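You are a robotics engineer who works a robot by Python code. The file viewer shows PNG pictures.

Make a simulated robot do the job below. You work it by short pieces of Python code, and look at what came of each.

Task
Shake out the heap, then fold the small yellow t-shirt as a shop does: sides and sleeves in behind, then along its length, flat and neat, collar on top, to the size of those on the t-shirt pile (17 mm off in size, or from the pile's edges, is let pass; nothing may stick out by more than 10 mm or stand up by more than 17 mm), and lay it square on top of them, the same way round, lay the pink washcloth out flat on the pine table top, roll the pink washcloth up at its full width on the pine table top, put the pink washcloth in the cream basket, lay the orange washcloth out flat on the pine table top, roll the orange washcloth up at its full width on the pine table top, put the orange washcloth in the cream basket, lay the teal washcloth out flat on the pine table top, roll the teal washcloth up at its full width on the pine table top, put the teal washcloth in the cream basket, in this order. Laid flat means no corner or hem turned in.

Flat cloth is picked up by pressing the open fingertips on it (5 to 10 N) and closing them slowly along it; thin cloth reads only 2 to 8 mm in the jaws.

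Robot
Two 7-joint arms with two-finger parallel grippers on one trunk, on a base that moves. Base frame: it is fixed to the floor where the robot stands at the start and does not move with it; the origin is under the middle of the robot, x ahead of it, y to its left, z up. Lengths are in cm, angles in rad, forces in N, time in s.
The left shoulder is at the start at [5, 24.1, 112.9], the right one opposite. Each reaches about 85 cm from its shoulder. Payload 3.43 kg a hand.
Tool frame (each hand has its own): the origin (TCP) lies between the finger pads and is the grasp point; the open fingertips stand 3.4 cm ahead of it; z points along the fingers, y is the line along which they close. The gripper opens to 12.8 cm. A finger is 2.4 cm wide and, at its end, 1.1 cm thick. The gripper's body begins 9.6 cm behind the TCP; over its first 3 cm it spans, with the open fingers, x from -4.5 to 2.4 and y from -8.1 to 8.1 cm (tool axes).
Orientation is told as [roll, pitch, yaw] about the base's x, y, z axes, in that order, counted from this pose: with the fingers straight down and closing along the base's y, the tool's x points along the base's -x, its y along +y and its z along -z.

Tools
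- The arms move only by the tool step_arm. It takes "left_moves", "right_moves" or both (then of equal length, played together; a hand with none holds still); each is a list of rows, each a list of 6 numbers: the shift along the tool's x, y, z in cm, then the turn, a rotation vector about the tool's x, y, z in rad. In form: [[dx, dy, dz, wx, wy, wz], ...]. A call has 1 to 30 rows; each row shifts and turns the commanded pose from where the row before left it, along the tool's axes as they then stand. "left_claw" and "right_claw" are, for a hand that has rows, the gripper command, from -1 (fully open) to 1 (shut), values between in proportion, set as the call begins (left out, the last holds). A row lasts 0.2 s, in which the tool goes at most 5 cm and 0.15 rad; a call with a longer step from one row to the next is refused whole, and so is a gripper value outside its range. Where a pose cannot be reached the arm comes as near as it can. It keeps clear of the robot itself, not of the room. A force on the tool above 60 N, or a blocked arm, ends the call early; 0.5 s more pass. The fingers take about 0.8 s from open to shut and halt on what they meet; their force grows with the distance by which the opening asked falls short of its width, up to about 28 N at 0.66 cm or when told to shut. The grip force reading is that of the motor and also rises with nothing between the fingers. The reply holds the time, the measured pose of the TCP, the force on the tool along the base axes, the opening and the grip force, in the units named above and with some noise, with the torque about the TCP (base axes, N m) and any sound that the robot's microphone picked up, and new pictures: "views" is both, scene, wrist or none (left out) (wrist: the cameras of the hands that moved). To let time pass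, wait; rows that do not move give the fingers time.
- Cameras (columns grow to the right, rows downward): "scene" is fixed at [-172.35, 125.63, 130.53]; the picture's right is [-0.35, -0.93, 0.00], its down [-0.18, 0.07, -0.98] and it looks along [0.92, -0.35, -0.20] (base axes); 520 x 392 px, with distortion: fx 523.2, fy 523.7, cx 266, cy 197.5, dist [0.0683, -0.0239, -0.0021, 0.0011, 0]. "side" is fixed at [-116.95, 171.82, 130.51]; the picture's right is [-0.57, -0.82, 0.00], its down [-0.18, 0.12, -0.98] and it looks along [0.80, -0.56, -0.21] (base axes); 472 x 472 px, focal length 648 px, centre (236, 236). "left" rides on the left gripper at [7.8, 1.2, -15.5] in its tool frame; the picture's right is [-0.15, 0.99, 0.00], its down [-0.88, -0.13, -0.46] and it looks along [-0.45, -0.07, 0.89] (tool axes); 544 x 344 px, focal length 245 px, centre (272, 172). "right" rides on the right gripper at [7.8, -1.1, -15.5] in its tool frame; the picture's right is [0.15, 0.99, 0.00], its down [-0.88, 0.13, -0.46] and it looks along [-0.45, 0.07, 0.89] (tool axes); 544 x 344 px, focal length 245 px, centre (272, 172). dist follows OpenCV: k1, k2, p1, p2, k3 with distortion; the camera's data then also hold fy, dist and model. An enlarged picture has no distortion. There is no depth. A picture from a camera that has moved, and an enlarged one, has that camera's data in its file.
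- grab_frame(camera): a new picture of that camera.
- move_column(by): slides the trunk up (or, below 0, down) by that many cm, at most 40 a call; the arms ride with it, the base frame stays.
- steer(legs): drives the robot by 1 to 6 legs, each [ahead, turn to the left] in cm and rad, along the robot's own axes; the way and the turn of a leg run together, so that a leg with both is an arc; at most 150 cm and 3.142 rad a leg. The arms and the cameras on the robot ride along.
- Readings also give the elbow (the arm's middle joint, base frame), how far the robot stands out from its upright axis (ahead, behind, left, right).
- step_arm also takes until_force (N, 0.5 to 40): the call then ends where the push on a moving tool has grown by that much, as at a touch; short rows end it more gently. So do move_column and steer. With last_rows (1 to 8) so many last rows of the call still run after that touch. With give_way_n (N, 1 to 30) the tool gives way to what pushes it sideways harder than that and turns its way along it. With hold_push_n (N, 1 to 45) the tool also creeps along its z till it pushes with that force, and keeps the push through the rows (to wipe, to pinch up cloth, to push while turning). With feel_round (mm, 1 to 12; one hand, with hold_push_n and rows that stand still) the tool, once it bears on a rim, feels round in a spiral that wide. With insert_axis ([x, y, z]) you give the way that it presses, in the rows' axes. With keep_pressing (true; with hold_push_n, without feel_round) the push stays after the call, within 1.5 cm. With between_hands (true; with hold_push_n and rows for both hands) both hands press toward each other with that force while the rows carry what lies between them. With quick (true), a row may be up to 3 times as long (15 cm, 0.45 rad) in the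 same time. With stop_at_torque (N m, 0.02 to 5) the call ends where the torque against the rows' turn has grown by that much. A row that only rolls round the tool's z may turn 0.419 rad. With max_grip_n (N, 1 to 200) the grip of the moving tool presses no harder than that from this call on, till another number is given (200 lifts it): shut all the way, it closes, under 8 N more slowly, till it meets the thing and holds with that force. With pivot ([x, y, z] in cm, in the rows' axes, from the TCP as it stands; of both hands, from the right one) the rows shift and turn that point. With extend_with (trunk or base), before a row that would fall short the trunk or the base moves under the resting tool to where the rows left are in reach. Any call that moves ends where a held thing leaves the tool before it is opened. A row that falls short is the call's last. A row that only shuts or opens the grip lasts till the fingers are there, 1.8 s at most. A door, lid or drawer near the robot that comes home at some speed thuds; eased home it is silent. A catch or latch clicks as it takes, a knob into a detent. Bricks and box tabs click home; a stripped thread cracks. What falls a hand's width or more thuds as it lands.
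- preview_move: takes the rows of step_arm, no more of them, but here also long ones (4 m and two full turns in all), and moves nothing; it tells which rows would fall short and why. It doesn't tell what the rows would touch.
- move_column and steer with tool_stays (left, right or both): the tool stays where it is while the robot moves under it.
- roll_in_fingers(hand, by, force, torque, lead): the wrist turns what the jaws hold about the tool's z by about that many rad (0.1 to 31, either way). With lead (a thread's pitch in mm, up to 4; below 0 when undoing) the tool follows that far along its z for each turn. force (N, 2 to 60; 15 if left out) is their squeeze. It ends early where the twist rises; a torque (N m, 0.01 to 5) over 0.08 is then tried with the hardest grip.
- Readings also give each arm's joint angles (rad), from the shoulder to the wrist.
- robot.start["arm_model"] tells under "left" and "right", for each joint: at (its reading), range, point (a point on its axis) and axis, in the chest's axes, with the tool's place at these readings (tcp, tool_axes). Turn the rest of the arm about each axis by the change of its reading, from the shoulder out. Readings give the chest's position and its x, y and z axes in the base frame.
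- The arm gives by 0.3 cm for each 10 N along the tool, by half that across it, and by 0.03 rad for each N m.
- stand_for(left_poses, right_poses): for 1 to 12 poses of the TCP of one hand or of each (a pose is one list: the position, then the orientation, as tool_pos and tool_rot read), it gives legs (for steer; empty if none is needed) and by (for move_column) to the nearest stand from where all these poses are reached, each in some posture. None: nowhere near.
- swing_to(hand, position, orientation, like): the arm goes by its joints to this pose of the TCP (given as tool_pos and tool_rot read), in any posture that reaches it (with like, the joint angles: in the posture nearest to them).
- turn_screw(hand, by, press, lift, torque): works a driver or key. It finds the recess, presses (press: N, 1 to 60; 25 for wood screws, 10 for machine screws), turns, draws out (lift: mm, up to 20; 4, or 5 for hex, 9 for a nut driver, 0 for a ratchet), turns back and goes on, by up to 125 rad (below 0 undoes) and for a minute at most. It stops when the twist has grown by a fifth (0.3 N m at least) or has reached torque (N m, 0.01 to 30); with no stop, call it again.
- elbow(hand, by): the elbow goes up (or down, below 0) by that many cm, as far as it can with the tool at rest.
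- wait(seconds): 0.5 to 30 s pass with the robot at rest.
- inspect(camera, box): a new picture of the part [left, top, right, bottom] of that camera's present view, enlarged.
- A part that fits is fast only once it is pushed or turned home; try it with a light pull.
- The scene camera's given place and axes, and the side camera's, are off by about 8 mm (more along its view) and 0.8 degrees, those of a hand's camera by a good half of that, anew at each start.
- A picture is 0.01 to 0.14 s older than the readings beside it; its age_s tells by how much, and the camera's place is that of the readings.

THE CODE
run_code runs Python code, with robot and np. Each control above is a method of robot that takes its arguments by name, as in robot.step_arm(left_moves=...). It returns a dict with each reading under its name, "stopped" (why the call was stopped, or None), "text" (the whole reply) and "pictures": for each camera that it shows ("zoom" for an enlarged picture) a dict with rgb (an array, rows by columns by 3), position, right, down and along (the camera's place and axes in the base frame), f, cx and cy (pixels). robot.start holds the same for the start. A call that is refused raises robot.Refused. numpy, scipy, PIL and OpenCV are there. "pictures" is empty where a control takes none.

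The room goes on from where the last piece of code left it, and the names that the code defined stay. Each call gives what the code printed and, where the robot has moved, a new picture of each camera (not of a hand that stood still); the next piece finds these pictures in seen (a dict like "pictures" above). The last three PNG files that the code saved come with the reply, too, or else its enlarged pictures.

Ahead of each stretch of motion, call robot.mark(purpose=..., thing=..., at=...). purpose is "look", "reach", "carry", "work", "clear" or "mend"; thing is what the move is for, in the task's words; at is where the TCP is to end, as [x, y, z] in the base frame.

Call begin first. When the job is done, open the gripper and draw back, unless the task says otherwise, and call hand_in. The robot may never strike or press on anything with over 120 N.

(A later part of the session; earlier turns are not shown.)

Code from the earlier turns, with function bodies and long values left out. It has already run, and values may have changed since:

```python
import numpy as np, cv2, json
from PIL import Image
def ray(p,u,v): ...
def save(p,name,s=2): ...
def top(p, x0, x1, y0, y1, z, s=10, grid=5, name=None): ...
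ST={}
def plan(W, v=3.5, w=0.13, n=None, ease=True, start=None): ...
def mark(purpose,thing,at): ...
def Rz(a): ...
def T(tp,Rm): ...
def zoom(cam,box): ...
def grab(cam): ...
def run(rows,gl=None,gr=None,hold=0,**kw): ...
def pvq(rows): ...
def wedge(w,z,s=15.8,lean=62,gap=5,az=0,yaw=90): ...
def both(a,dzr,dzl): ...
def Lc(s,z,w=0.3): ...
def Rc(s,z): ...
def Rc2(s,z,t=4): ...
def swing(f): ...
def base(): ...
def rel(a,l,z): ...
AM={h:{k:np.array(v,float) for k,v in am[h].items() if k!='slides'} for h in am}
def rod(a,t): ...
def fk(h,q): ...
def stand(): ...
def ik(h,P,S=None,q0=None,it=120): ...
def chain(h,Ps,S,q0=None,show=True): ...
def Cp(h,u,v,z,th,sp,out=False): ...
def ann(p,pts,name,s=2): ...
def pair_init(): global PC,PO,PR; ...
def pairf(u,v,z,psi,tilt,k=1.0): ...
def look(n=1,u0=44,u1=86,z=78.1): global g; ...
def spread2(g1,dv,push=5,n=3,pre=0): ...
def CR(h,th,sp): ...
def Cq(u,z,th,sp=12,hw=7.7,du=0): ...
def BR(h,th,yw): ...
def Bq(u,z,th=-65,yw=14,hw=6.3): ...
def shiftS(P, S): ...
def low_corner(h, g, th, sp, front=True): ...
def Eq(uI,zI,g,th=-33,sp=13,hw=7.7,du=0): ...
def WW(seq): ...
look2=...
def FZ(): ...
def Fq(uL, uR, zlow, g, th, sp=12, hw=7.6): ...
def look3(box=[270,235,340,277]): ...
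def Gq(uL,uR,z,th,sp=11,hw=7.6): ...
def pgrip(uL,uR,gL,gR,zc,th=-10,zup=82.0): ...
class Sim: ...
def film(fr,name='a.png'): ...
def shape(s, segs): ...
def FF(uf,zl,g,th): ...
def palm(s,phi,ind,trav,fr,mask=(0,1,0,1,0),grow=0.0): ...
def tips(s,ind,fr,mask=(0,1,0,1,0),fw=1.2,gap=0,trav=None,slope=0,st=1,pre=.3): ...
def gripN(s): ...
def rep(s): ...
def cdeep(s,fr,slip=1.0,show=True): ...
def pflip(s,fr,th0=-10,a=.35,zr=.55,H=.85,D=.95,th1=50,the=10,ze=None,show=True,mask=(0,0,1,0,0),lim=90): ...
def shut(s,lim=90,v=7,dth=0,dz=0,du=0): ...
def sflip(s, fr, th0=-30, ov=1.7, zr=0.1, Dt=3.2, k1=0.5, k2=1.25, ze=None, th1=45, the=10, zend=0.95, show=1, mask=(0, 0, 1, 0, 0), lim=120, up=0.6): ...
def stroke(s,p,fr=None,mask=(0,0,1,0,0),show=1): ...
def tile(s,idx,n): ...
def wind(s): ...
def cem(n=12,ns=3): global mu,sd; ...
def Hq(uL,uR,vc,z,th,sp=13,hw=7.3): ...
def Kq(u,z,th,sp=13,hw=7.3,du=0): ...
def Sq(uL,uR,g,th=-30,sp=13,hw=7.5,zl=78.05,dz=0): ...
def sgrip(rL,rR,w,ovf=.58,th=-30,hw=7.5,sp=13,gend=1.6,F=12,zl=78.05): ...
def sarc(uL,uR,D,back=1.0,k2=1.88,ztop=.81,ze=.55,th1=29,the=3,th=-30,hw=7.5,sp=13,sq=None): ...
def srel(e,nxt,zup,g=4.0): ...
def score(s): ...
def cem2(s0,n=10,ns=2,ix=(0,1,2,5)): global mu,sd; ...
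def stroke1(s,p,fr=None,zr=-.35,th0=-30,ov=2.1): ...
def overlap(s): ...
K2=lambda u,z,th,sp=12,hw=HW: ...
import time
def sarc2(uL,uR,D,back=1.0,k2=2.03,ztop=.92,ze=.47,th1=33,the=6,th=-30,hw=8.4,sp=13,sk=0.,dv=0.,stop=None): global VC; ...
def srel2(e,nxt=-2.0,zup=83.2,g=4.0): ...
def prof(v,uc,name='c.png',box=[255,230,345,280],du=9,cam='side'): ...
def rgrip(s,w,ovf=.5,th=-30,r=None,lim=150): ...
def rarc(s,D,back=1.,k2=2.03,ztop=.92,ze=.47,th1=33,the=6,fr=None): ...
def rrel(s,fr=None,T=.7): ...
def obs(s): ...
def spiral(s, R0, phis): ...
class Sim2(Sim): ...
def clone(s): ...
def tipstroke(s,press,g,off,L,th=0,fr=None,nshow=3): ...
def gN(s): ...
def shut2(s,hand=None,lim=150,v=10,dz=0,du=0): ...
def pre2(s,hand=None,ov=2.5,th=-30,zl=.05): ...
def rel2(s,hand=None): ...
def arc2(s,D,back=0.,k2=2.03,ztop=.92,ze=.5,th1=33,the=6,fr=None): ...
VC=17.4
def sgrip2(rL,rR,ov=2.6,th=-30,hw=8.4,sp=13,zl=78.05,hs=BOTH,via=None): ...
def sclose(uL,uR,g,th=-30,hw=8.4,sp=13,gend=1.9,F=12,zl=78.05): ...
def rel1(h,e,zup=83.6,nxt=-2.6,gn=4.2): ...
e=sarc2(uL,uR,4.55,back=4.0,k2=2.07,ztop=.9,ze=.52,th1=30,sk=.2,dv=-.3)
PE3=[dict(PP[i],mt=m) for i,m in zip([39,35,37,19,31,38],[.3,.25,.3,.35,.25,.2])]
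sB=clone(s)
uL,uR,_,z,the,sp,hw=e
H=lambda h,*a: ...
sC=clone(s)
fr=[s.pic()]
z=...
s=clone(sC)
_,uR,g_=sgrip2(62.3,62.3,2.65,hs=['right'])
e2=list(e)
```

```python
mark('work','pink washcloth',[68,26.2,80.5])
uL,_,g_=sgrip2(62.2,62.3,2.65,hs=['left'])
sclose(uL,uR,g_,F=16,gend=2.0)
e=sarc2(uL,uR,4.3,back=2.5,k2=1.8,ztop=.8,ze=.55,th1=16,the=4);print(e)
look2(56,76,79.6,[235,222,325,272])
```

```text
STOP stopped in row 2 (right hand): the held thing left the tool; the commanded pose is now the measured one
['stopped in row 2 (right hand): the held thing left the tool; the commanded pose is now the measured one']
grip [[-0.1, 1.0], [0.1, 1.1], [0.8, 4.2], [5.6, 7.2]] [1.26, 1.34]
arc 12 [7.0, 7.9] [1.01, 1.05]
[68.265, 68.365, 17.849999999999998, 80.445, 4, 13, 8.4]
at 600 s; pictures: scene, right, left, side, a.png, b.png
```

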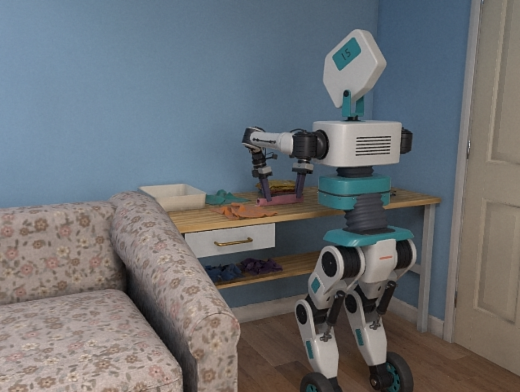

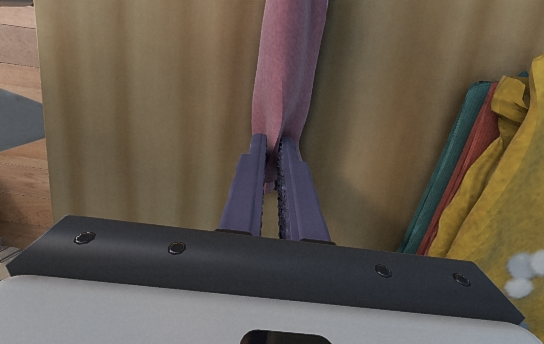

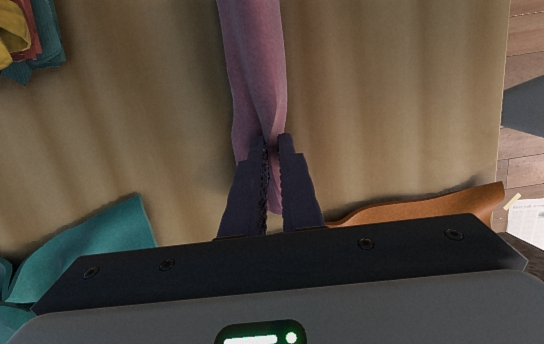

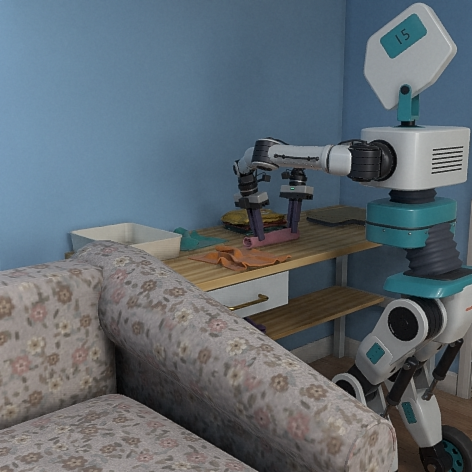

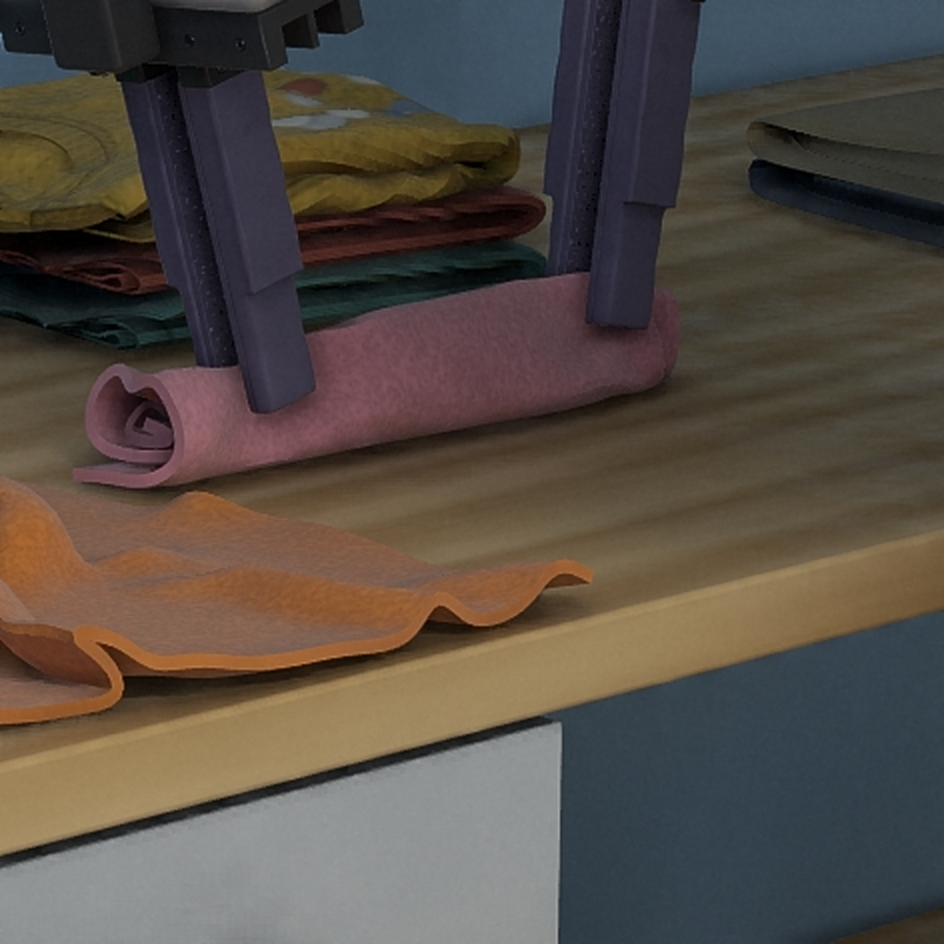

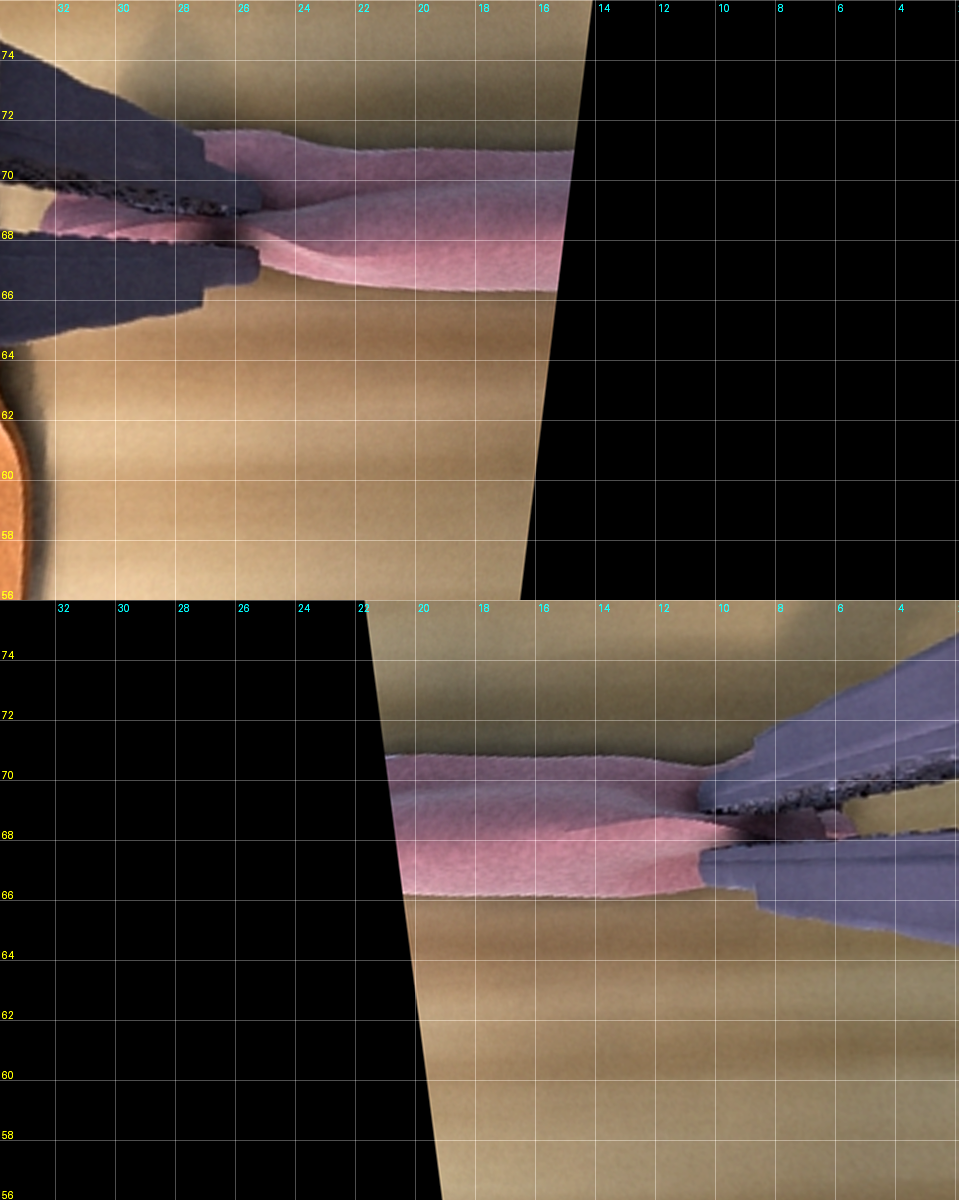

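```python
mark('clear','pink washcloth',[66,26.2,88])
uL,uR,_,z,the,sp,hw=e
run(plan(WW([Hq(uL+.6,uR+.6,VC,z+.6,2,sp,hw)]),n=2,ease=False),gl=2.7,gr=2.7,max_grip_n=200)
rows=plan(WW([Hq(uL+.7,uR+.7,VC,83.8,0,sp,hw),Hq(uL-2,uR-2,VC,88,-4,sp,hw+.5)]),v=2.0,w=.145);print(pvq(rows));run(rows)
look2(56,76,80,[235,222,325,272])
```

```text
OK
at 602 s; pictures: scene, right, left, side, a.png, b.png
```

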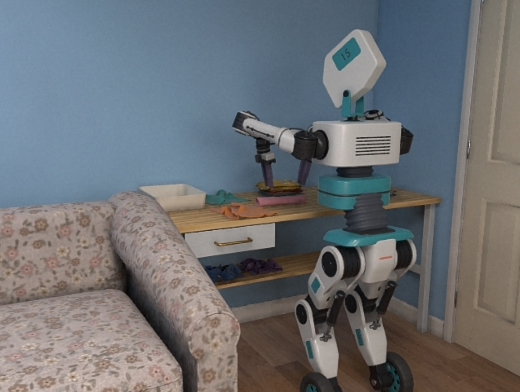

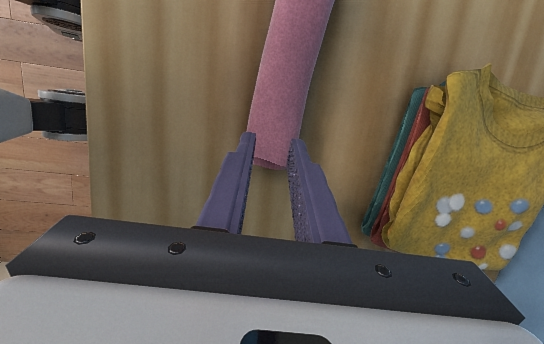

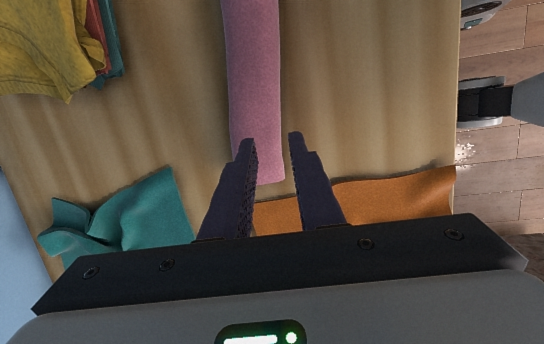

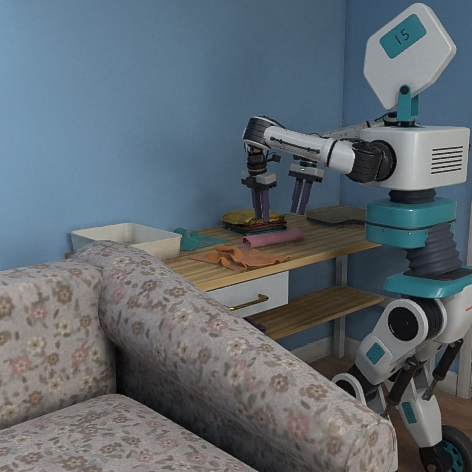

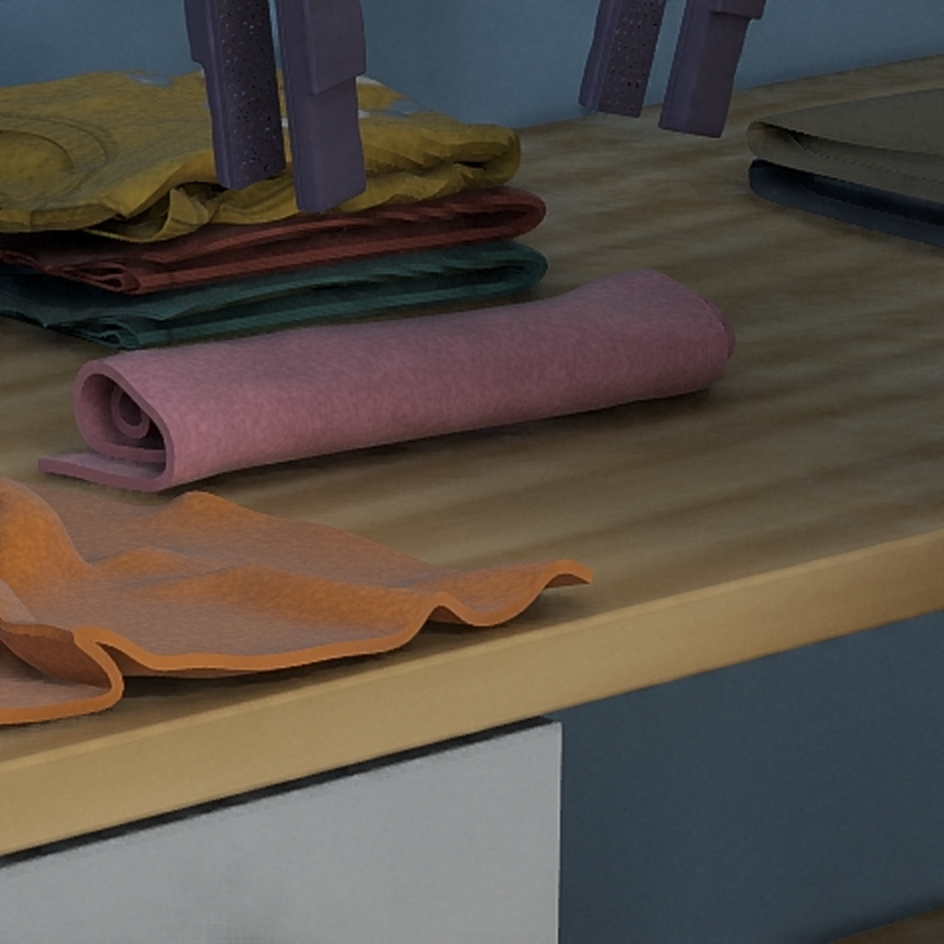

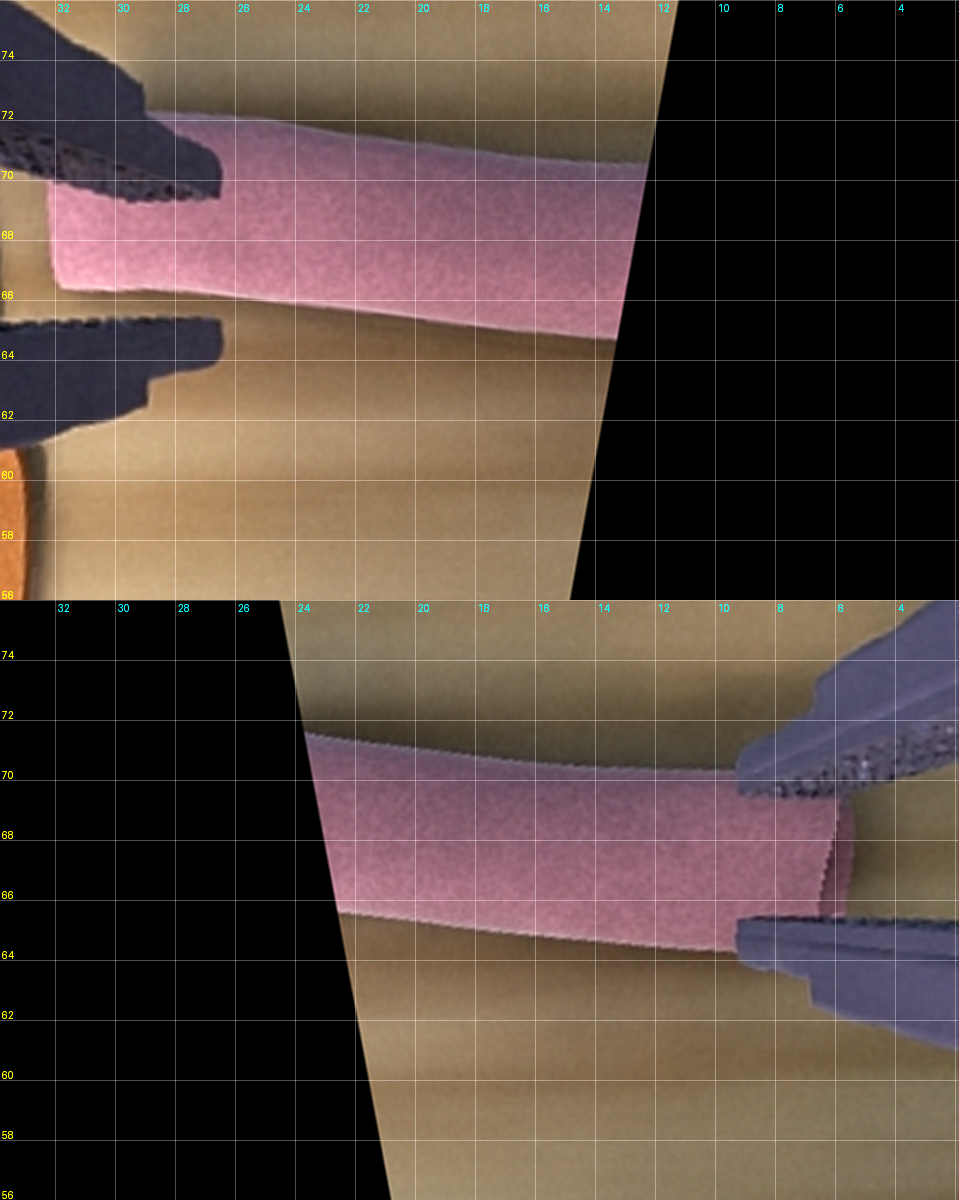

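```python
s=Sim2(PE3);spiral(s,2.42,[-75]*6);s.rest(.6);sD=clone(s);fr=[s.pic()]
def twirl(s,g1=3.6,th0=-28,th1=38,zc=2.0,fwd=2.0,fr=None,g0=6.6):
    r,f,h=s.bx();c=(r+f)/2;t=np.radians(-th0);z0=.1+(g0/2+1.1)*np.sin(t);u=c+.35
    s.put((u-1.5,z0+3,g0,th0));s.move((u,z0,g0,th0),v=12);fr.append(s.pic())
    s.move((u+.2,max(zc,.1+(g1/2+1.1)*np.sin(t)),g1,th0),v=8);fr.append(s.pic())
    s.move((u+fwd/2-.3,zc,g1,0),(u+fwd-.9,zc,g1,th1),v=8);fr.append(s.pic())
    t=np.radians(th1);s.move((u+fwd-.9+.3,.15+(5.6/2+1.1)*np.sin(t),5.6,th1),(u+fwd+1.5,5.5,6.5,th1*.7),v=8);s.put((0,20,0,0));s.rest(.6);fr.append(s.pic())
s=clone(sD);twirl(s,fr=fr)
s=clone(sD);twirl(s,g1=2.6,zc=1.7,fr=fr)
Image.fromarray(np.vstack(fr)).save('c.png')
```

```text
at 602 s; pictures: c.png
```

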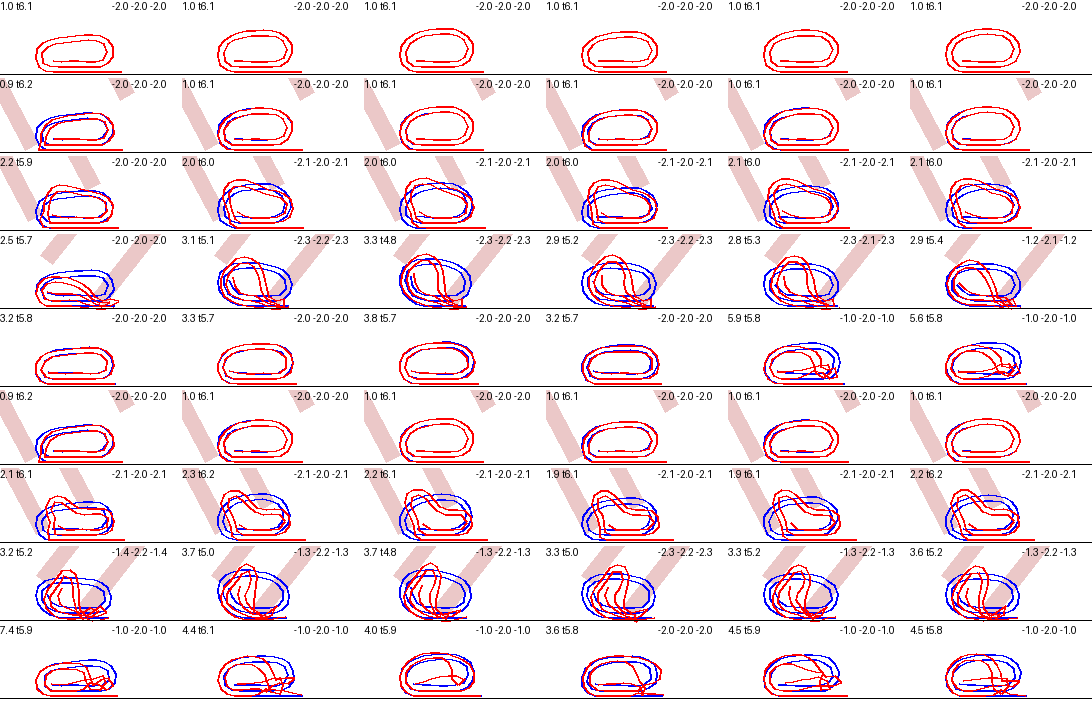

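```python
Ps=zoom('side',[62,205,192,280]);Pc=zoom('scene',[132,170,222,220]);save(Ps,'a.png');save(Pc,'b.png');print(Ps['rgb'].shape,Pc['rgb'].shape)
```

```text
(472, 472, 3) (392, 520, 3)
at 602 s; pictures: a.png, b.png
```

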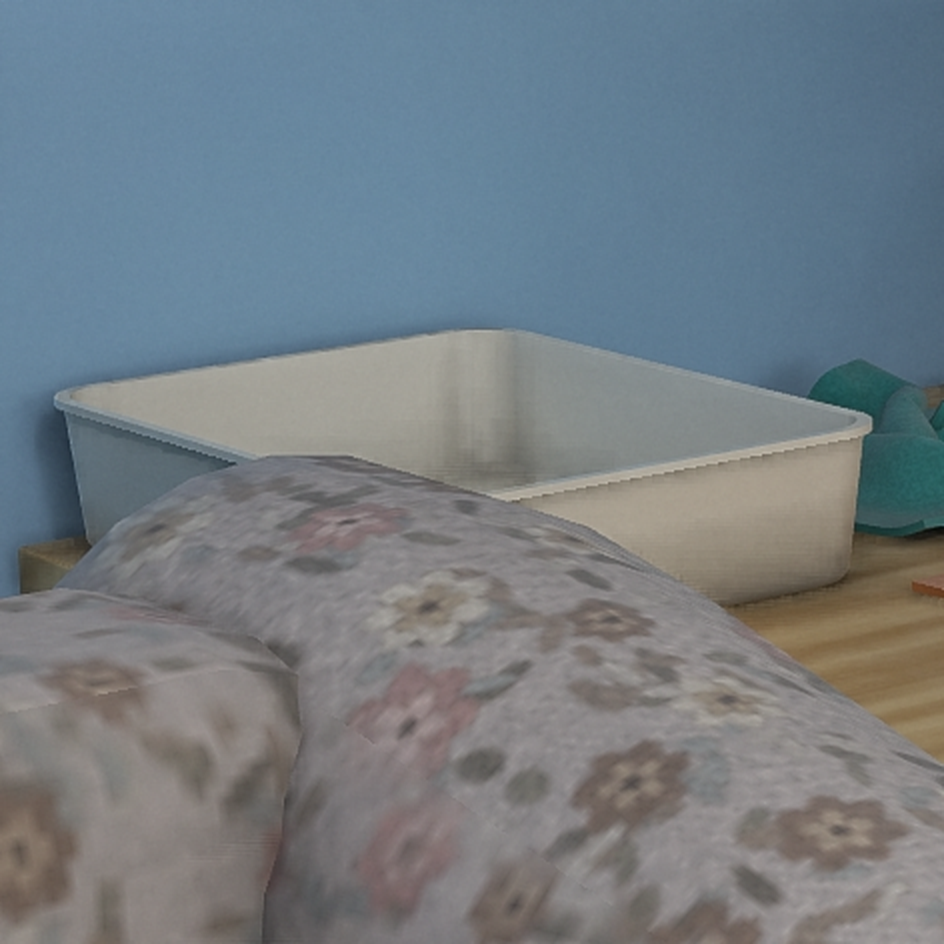

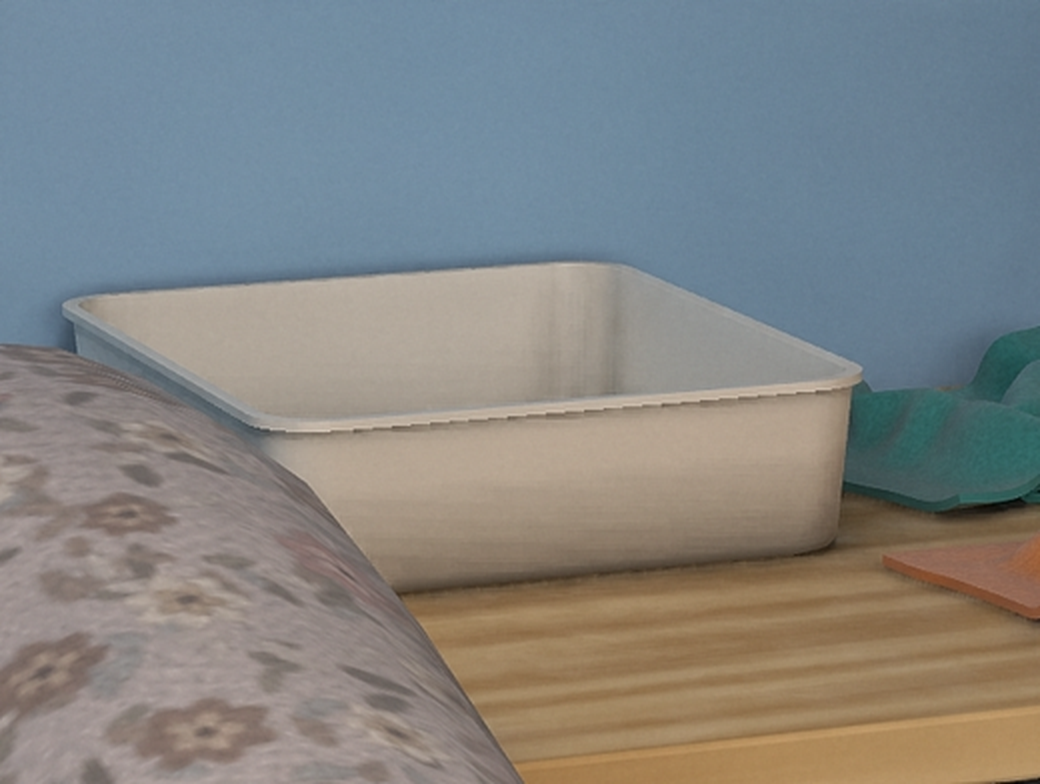

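```python
from scipy.optimize import least_squares
def onz(p,u,v,z):
    o,d=ray(p,u,v);return o+d*(z-o[2])/d[2]
# rim outer top edge samples (displayed px /2)
S_={'far':[(110,381),(250,358),(430,331)],'right':[(560,339),(700,374),(840,408)],'near':[(830,434),(680,462),(520,497)],'left':[(90,411),(220,450)]}
C_={'far':[(110,292),(300,278),(530,262)],'right':[(660,275),(750,316),(840,358)],'near':[(810,380),(550,402),(330,422)],'left':[(90,324),(240,412)]}
tabS={'table corner far-left':(20,546),'orange corner':(912,582),'basket foot':(780,596)};tabC={'orange corner':(883,555),'foot':(600,572),'front edge':(800,734)}
for nm,P,D,tb in [('side',Ps,S_,tabS),('scene',Pc,C_,tabC)]:
    print(nm,P['position'])
    for k,(a,b) in tb.items(): print('  ',k,onz(P,a/2,b/2,78.1).round(1))
    for z in (85.6,):
        for k,L in D.items(): print('  ',z,k,[onz(P,a/2,b/2,z)[:2].round(1).tolist() for a,b in L])
```

```text
side [-93.69 185.53 130.51]
   table corner far-left [105.4  83.4  78.1]
   orange corner [71.5 56.8 78.1]
   basket foot [73.5 62.8 78.1]
   85.6 far [[104.2, 79.0], [104.6, 71.2], [104.5, 61.1]]
   85.6 right [[98.4, 57.5], [86.7, 57.4], [76.0, 57.3]]
   85.6 near [[71.8, 61.0], [71.6, 69.3], [70.6, 78.3]]
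   85.6 left [[98.7, 83.0], [87.3, 82.9]]
scene [-154.61  146.91  130.53]
   orange corner [65.1 58.9 78.1]
   foot [67.5 69.9 78.1]
   front edge [39.7 72.4 78.1]
   85.6 far [[96.6, 81.0], [96.2, 72.9], [95.4, 62.9]]
   85.6 right [[89.6, 59.1], [78.5, 59.2], [68.0, 59.4]]
   85.6 near [[64.3, 62.2], [64.8, 72.6], [65.0, 81.2]]
   85.6 left [[89.6, 83.7], [68.5, 83.6]]
at 602 s; pictures: none, as the robot has not moved
```

```python
def carry(s,fr,rise=1.5,sweep=5,th=0,ths=0,z0=.7,zend=None):
    r,f,h=s.bx();c=(r+f)/2
    s.put((c,z0+4,7.6,th));s.move((c,z0,7.6,th),v=14);s.move((c,z0+rise,2.6,th),v=7);shut2(s,lim=80,v=5);fr.append(s.pic())
    u,z,g,t=s.f.T.copy();s.move((u,z+5,g,th),v=12);s.rest(.3)
    X=s.X.copy();f_=s.f.copy();s.X=s.X-3.3j;s.f[:,1]-=3.3;fr.append(s.pic());s.X=X;s.f=f_;print('flap below tips',(s.f[::2,1]-s.X[1::10].imag.min(1)).round(1))
    zend=z if zend is None else zend
    s.move((u-sweep*.8,zend+.8,g,th),(u-sweep,zend,g,ths),v=8);fr.append(s.pic())
    s.move((u-sweep,zend,6.,ths),(u-sweep,zend+4,6.3,ths),v=7);s.put((0,20,0,0));s.rest(.5);fr.append(s.pic())
fr=[sD.pic()]
s=clone(sD);carry(s,fr);s=clone(sD);carry(s,fr,rise=.6,sweep=4,ths=20,zend=1.8)
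Image.fromarray(np.vstack(fr)).save('c.png')
```

```text
flap below tips [7. 7. 7. 7. 7. 7.]
flap below tips [6.1 6.1 6.1 6.1 6.1 6.1]
at 602 s; pictures: c.png
```

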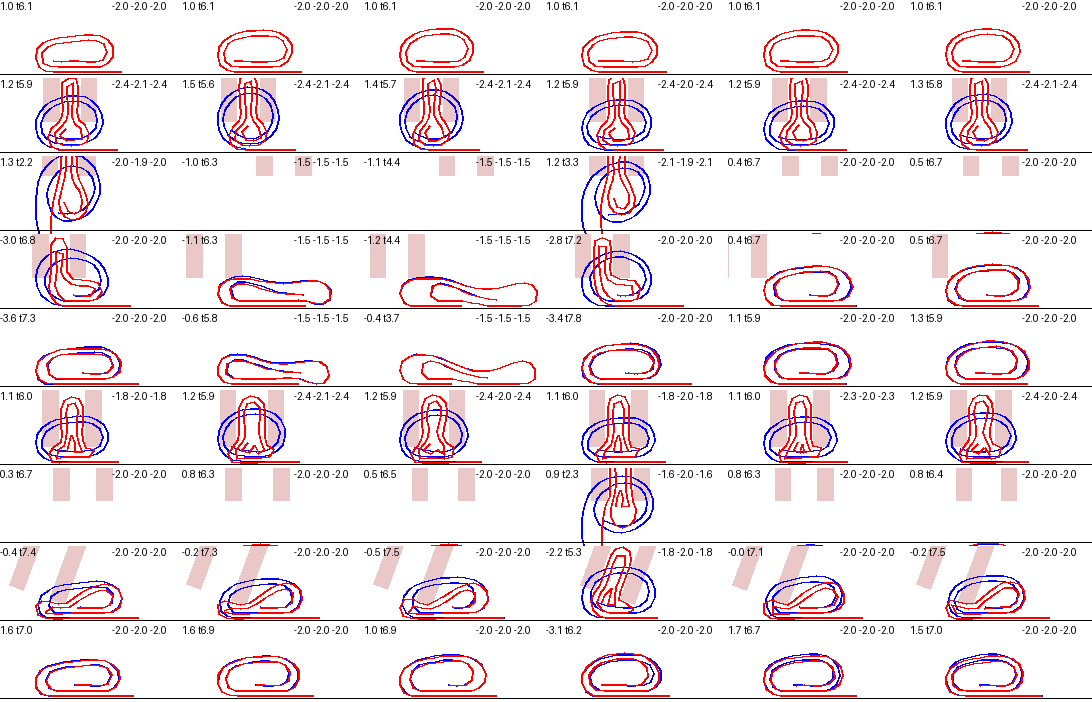

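```python
def cgrip(s,th=-20,g0=7.2,off=.3,zc=1.3):
    r,f,h=s.bx();c=(r+f)/2+off;t=np.radians(-th);z0=.1+(g0/2+1.1)*np.sin(abs(t))
    s.put((c-1,z0+4,g0,th));s.move((c,z0,g0,th),v=14);s.move((c,max(zc,.1+(1.4+1.1)*np.sin(abs(t))),2.8,th),v=7);shut2(s,lim=260,v=5)
def cset(s,fr,th,ths,zend,sweep=5,fw=1.5,gr=5):
    u,z,g,t=s.f.T.copy();s.move((u,7.5,g,th),(u,7.5,g,ths),v=12);s.rest(.2)
    s.move((u-sweep,zend+1.2,g,ths),(u-sweep+fw,zend,g,ths),v=8);fr.append(s.pic());t=np.radians(ths);u=u-sweep+fw
    zz=max(zend,.5+(gr/2+1.1)*np.sin(t));s.move((u+.5,zz,gr,ths),(u+.5+4*np.tan(t)*.7,zz+4,gr+.5,ths),v=7);s.put((0,20,0,0));s.rest(.5);fr.append(s.pic())
fr=[];t0=time.time()
for th,zc in [(-22,1.3),(0,1.1)]:
    s0=clone(sD);cgrip(s0,th,zc=zc);fr.append(s0.pic())
    for ths,zend,fw in [(30,2.6,2.),(12,2.2,2.5)]:
        s=clone(s0);cset(s,fr,th,ths,zend,fw=fw)
Image.fromarray(np.vstack(fr)).save('c.png');print(time.time()-t0)
```

```text
44.6507408618927
at 602 s; pictures: c.png
```

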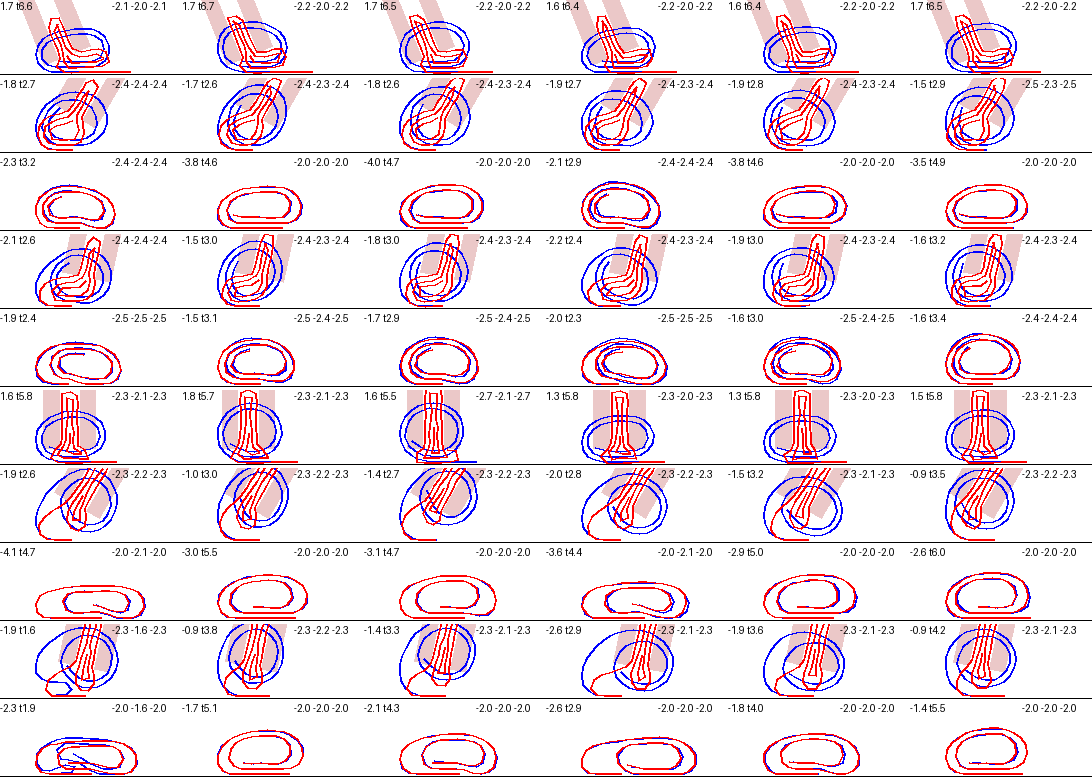

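```python
Cy=lambda psi,th,sp:Rz(psi)@CR('left',th,sp)
def Wq(u,v,g,psi,th,sp,zl=78.1,dz=0,zmin=0):
    c=low_corner('left',g,th,sp,front=False);return T([u,v,max(zmin,zl-c[2])+dz],Cy(psi,th,sp))
mark('reach','pink washcloth',[68.5,19,80])
W={'left':[T([66.5,24,87.5],Cy(-2,-10,5)),Wq(67.5,19.1,7.2,-5.7,-22,-10,dz=4.3),Wq(68.45,19,7.2,-5.7,-22,-10)],
   'right':[T([60,-3,94],CR('right',-2,10)),T([56.5,-8.5,97],CR('right',0,8)),T([56,-9,97],CR('right',0,8))]}
rows=plan(W,v=3.2,w=.14);print(pvq(rows),len(rows['left']))
for S in [(22,39,112.9,0),(23,40,112.9,-5)]:
    print(S);chain('left',[T([S[0]+45,S[1]+8,94],Cy(-40,-10,-10)),T([87.7,71,92],Cy(-90,5,-10)),T([87.7,77,81],Cy(-90,12,-10))],S)
print([l for l in robot.grab_frame(camera='side')['text'].split('\n')][:3], [k for k in ST if 'stand' in k or 'out' in k])
```

```text
OK 10
(22, 39, 112.9, 0)
l OK  [ 2.17  0.41 -2.    1.93 -1.35  1.23 -0.85] elb [ 52.  74. 129.] wrist(chest) [38.  7.  7.]
l OK  [ 1.86  0.51 -2.02  0.91 -1.32  1.36 -2.8 ] elb [ 54.  77. 120.] wrist(chest) [61. 30.  6.]
l OK  [ 1.69  0.53 -2.11  0.88 -1.44  1.17 -2.8 ] elb [ 55.  77. 115.] wrist(chest) [61. 32. -6.]
(23, 40, 112.9, -5)
l OK  [ 2.2   0.52 -2.04  2.01 -1.37  1.24 -0.79] elb [ 54.  75. 129.] wrist(chest) [38. 11.  7.]
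l OK  [ 1.95  0.69 -2.09  1.14 -1.35  1.33 -2.68] elb [ 55.  80. 121.] wrist(chest) [57. 34.  6.]
l OK  [ 1.78  0.71 -2.19  1.12 -1.48  1.14 -2.67] elb [ 56.  80. 117.] wrist(chest) [57. 37. -6.]
['taken'] ['stands out', "right joints allow a turn about the tool's z of", "left joints allow a turn about the tool's z of"]
at 602 s; pictures: scene, side
```

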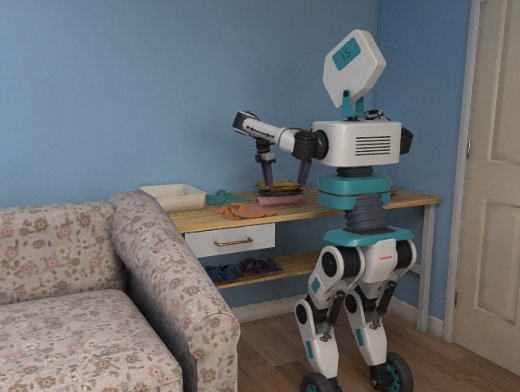

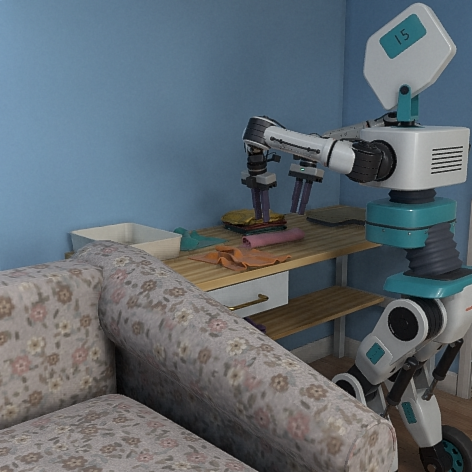

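```python
print(AM['left']['range'].round(2).tolist(),ST['stands out'])
run(rows,gl=7.2,gr=4.0);print(FZ())
save(zoom('side',[235,215,325,272]),'a.png');gL=grab('left');top(gL,56,80,3,35,80,s=26,grid=2,name='b.png')
```

```text
[[-1.15, 2.97], [-0.4, 2.57], [-2.57, 2.57], [0.03, 2.51], [-2.86, 2.86], [-2.01, 2.01], [-3.0, 3.0]] [63.0, 28.0, 43.0, 41.0]
[-0.4, 1.5]
at 605 s; pictures: scene, right, left, side, a.png, b.png
```

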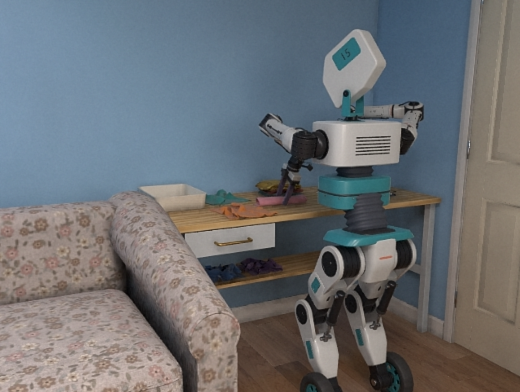

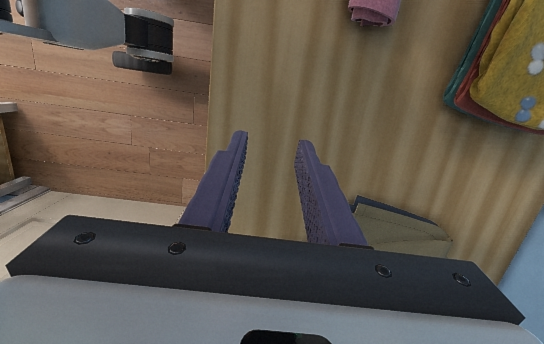

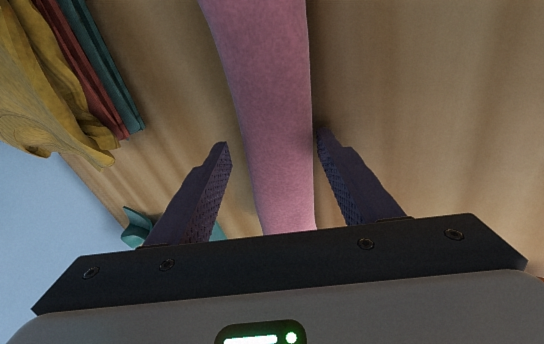

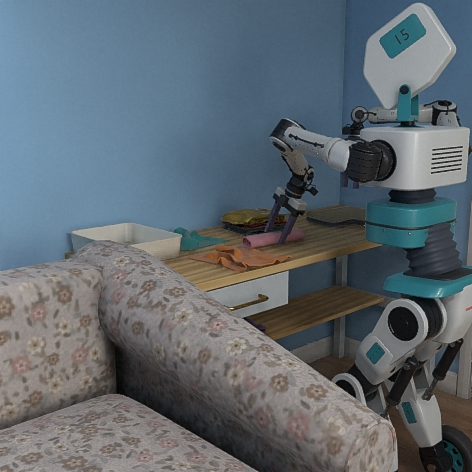

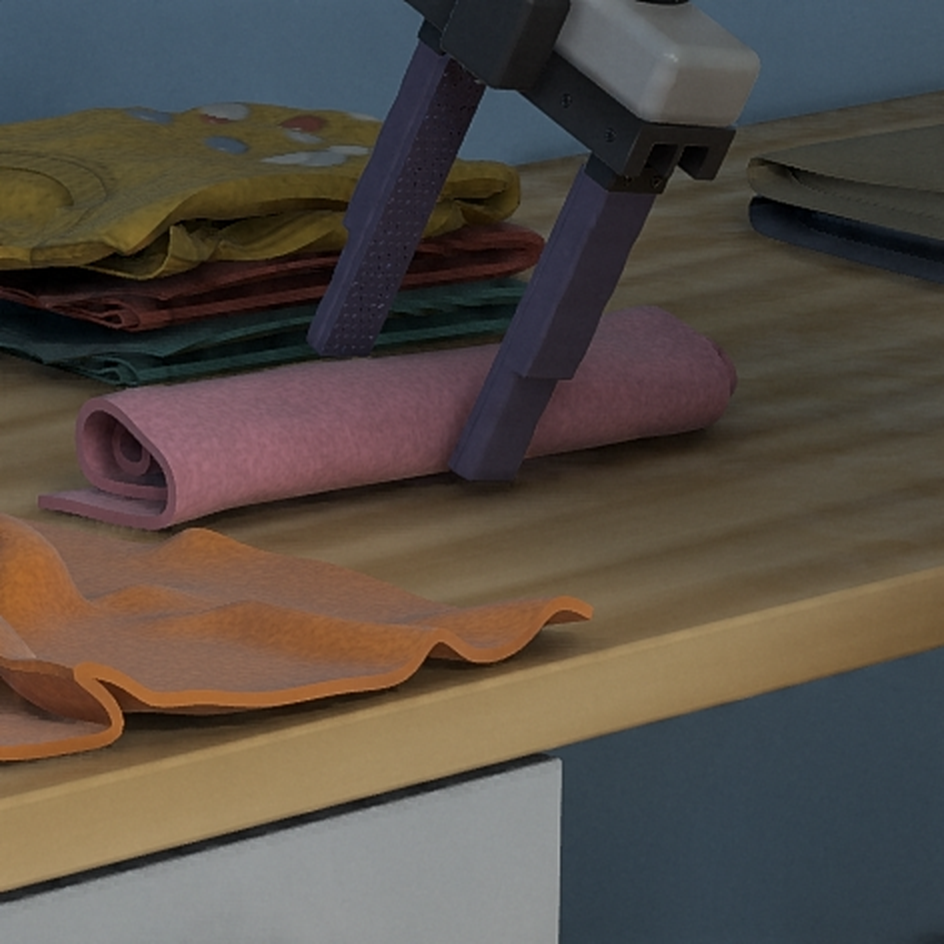

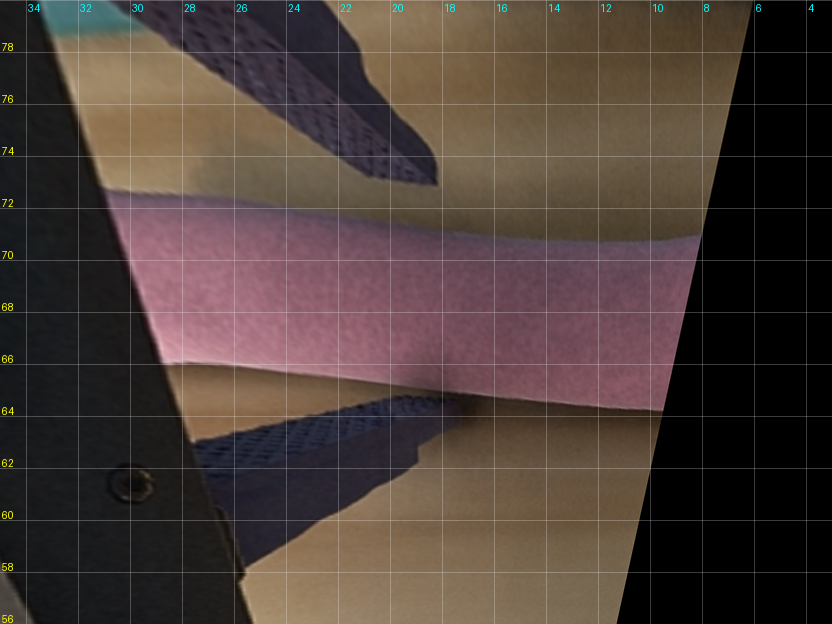

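```python
def cclose(u,v,psi,th=-22,sp=-10,F=14):
    f=[]
    for gg in (5.0,2.9):
        run(plan({'left':[Wq(u,v,gg,psi,th,sp,zl=78.15,zmin=79.35)]},n=2,ease=False),gl=gg);f.append(FZ()[0])
    run(plan({'left':[Wq(u,v,2.2,psi,th,sp,zl=78.15,zmin=79.35)]},n=2,ease=False),gl=0,hold=1,max_grip_n=F);print(f,FZ(),ST['left_finger_gap'])
cclose(68.45,19,-5.7)
save(zoom('side',[235,215,325,272]),'a.png')
```

```text
[0.7, 1.8] [3.6, 1.1] 2.06
at 607 s; pictures: scene, left, side, a.png
```

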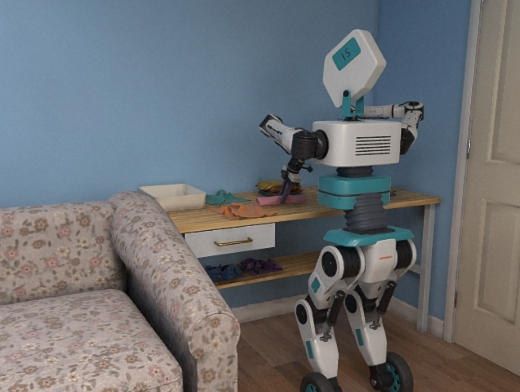

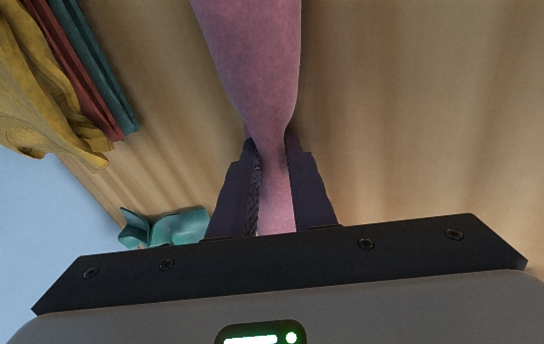

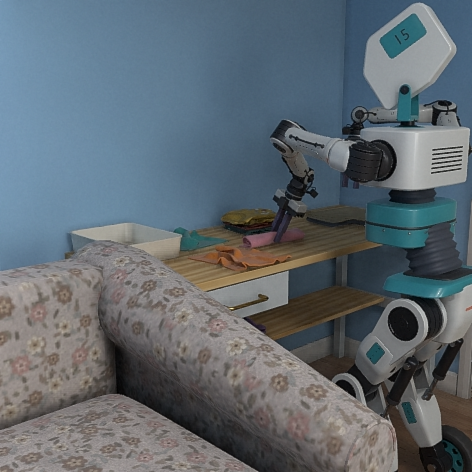

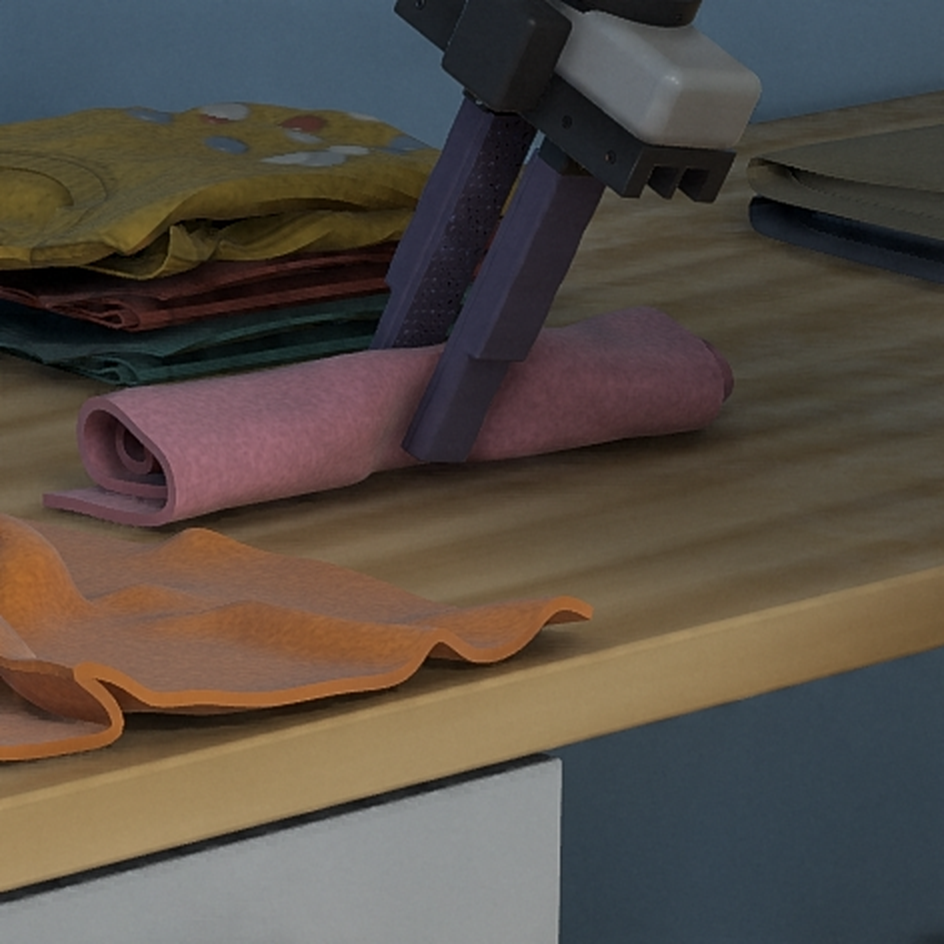

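```python
mark('carry','pink washcloth',[56,23,95])
rows=plan({'left':[T([68,19,84],Cy(-6,-20,-10)),T([63,20.5,92],Cy(-10,-14,-10)),T([56,23,95],Cy(-15,-10,-10))]},v=3,w=.12);print(pvq(rows),len(rows['left']))
run(rows);print(ST['left_finger_gap'])
save(zoom('side',[250,170,350,245]),'a.png');save(zoom('scene',[250,150,330,210]),'b.png')
```

```text
OK 9
1.74
at 610 s; pictures: scene, left, side, a.png, b.png
```

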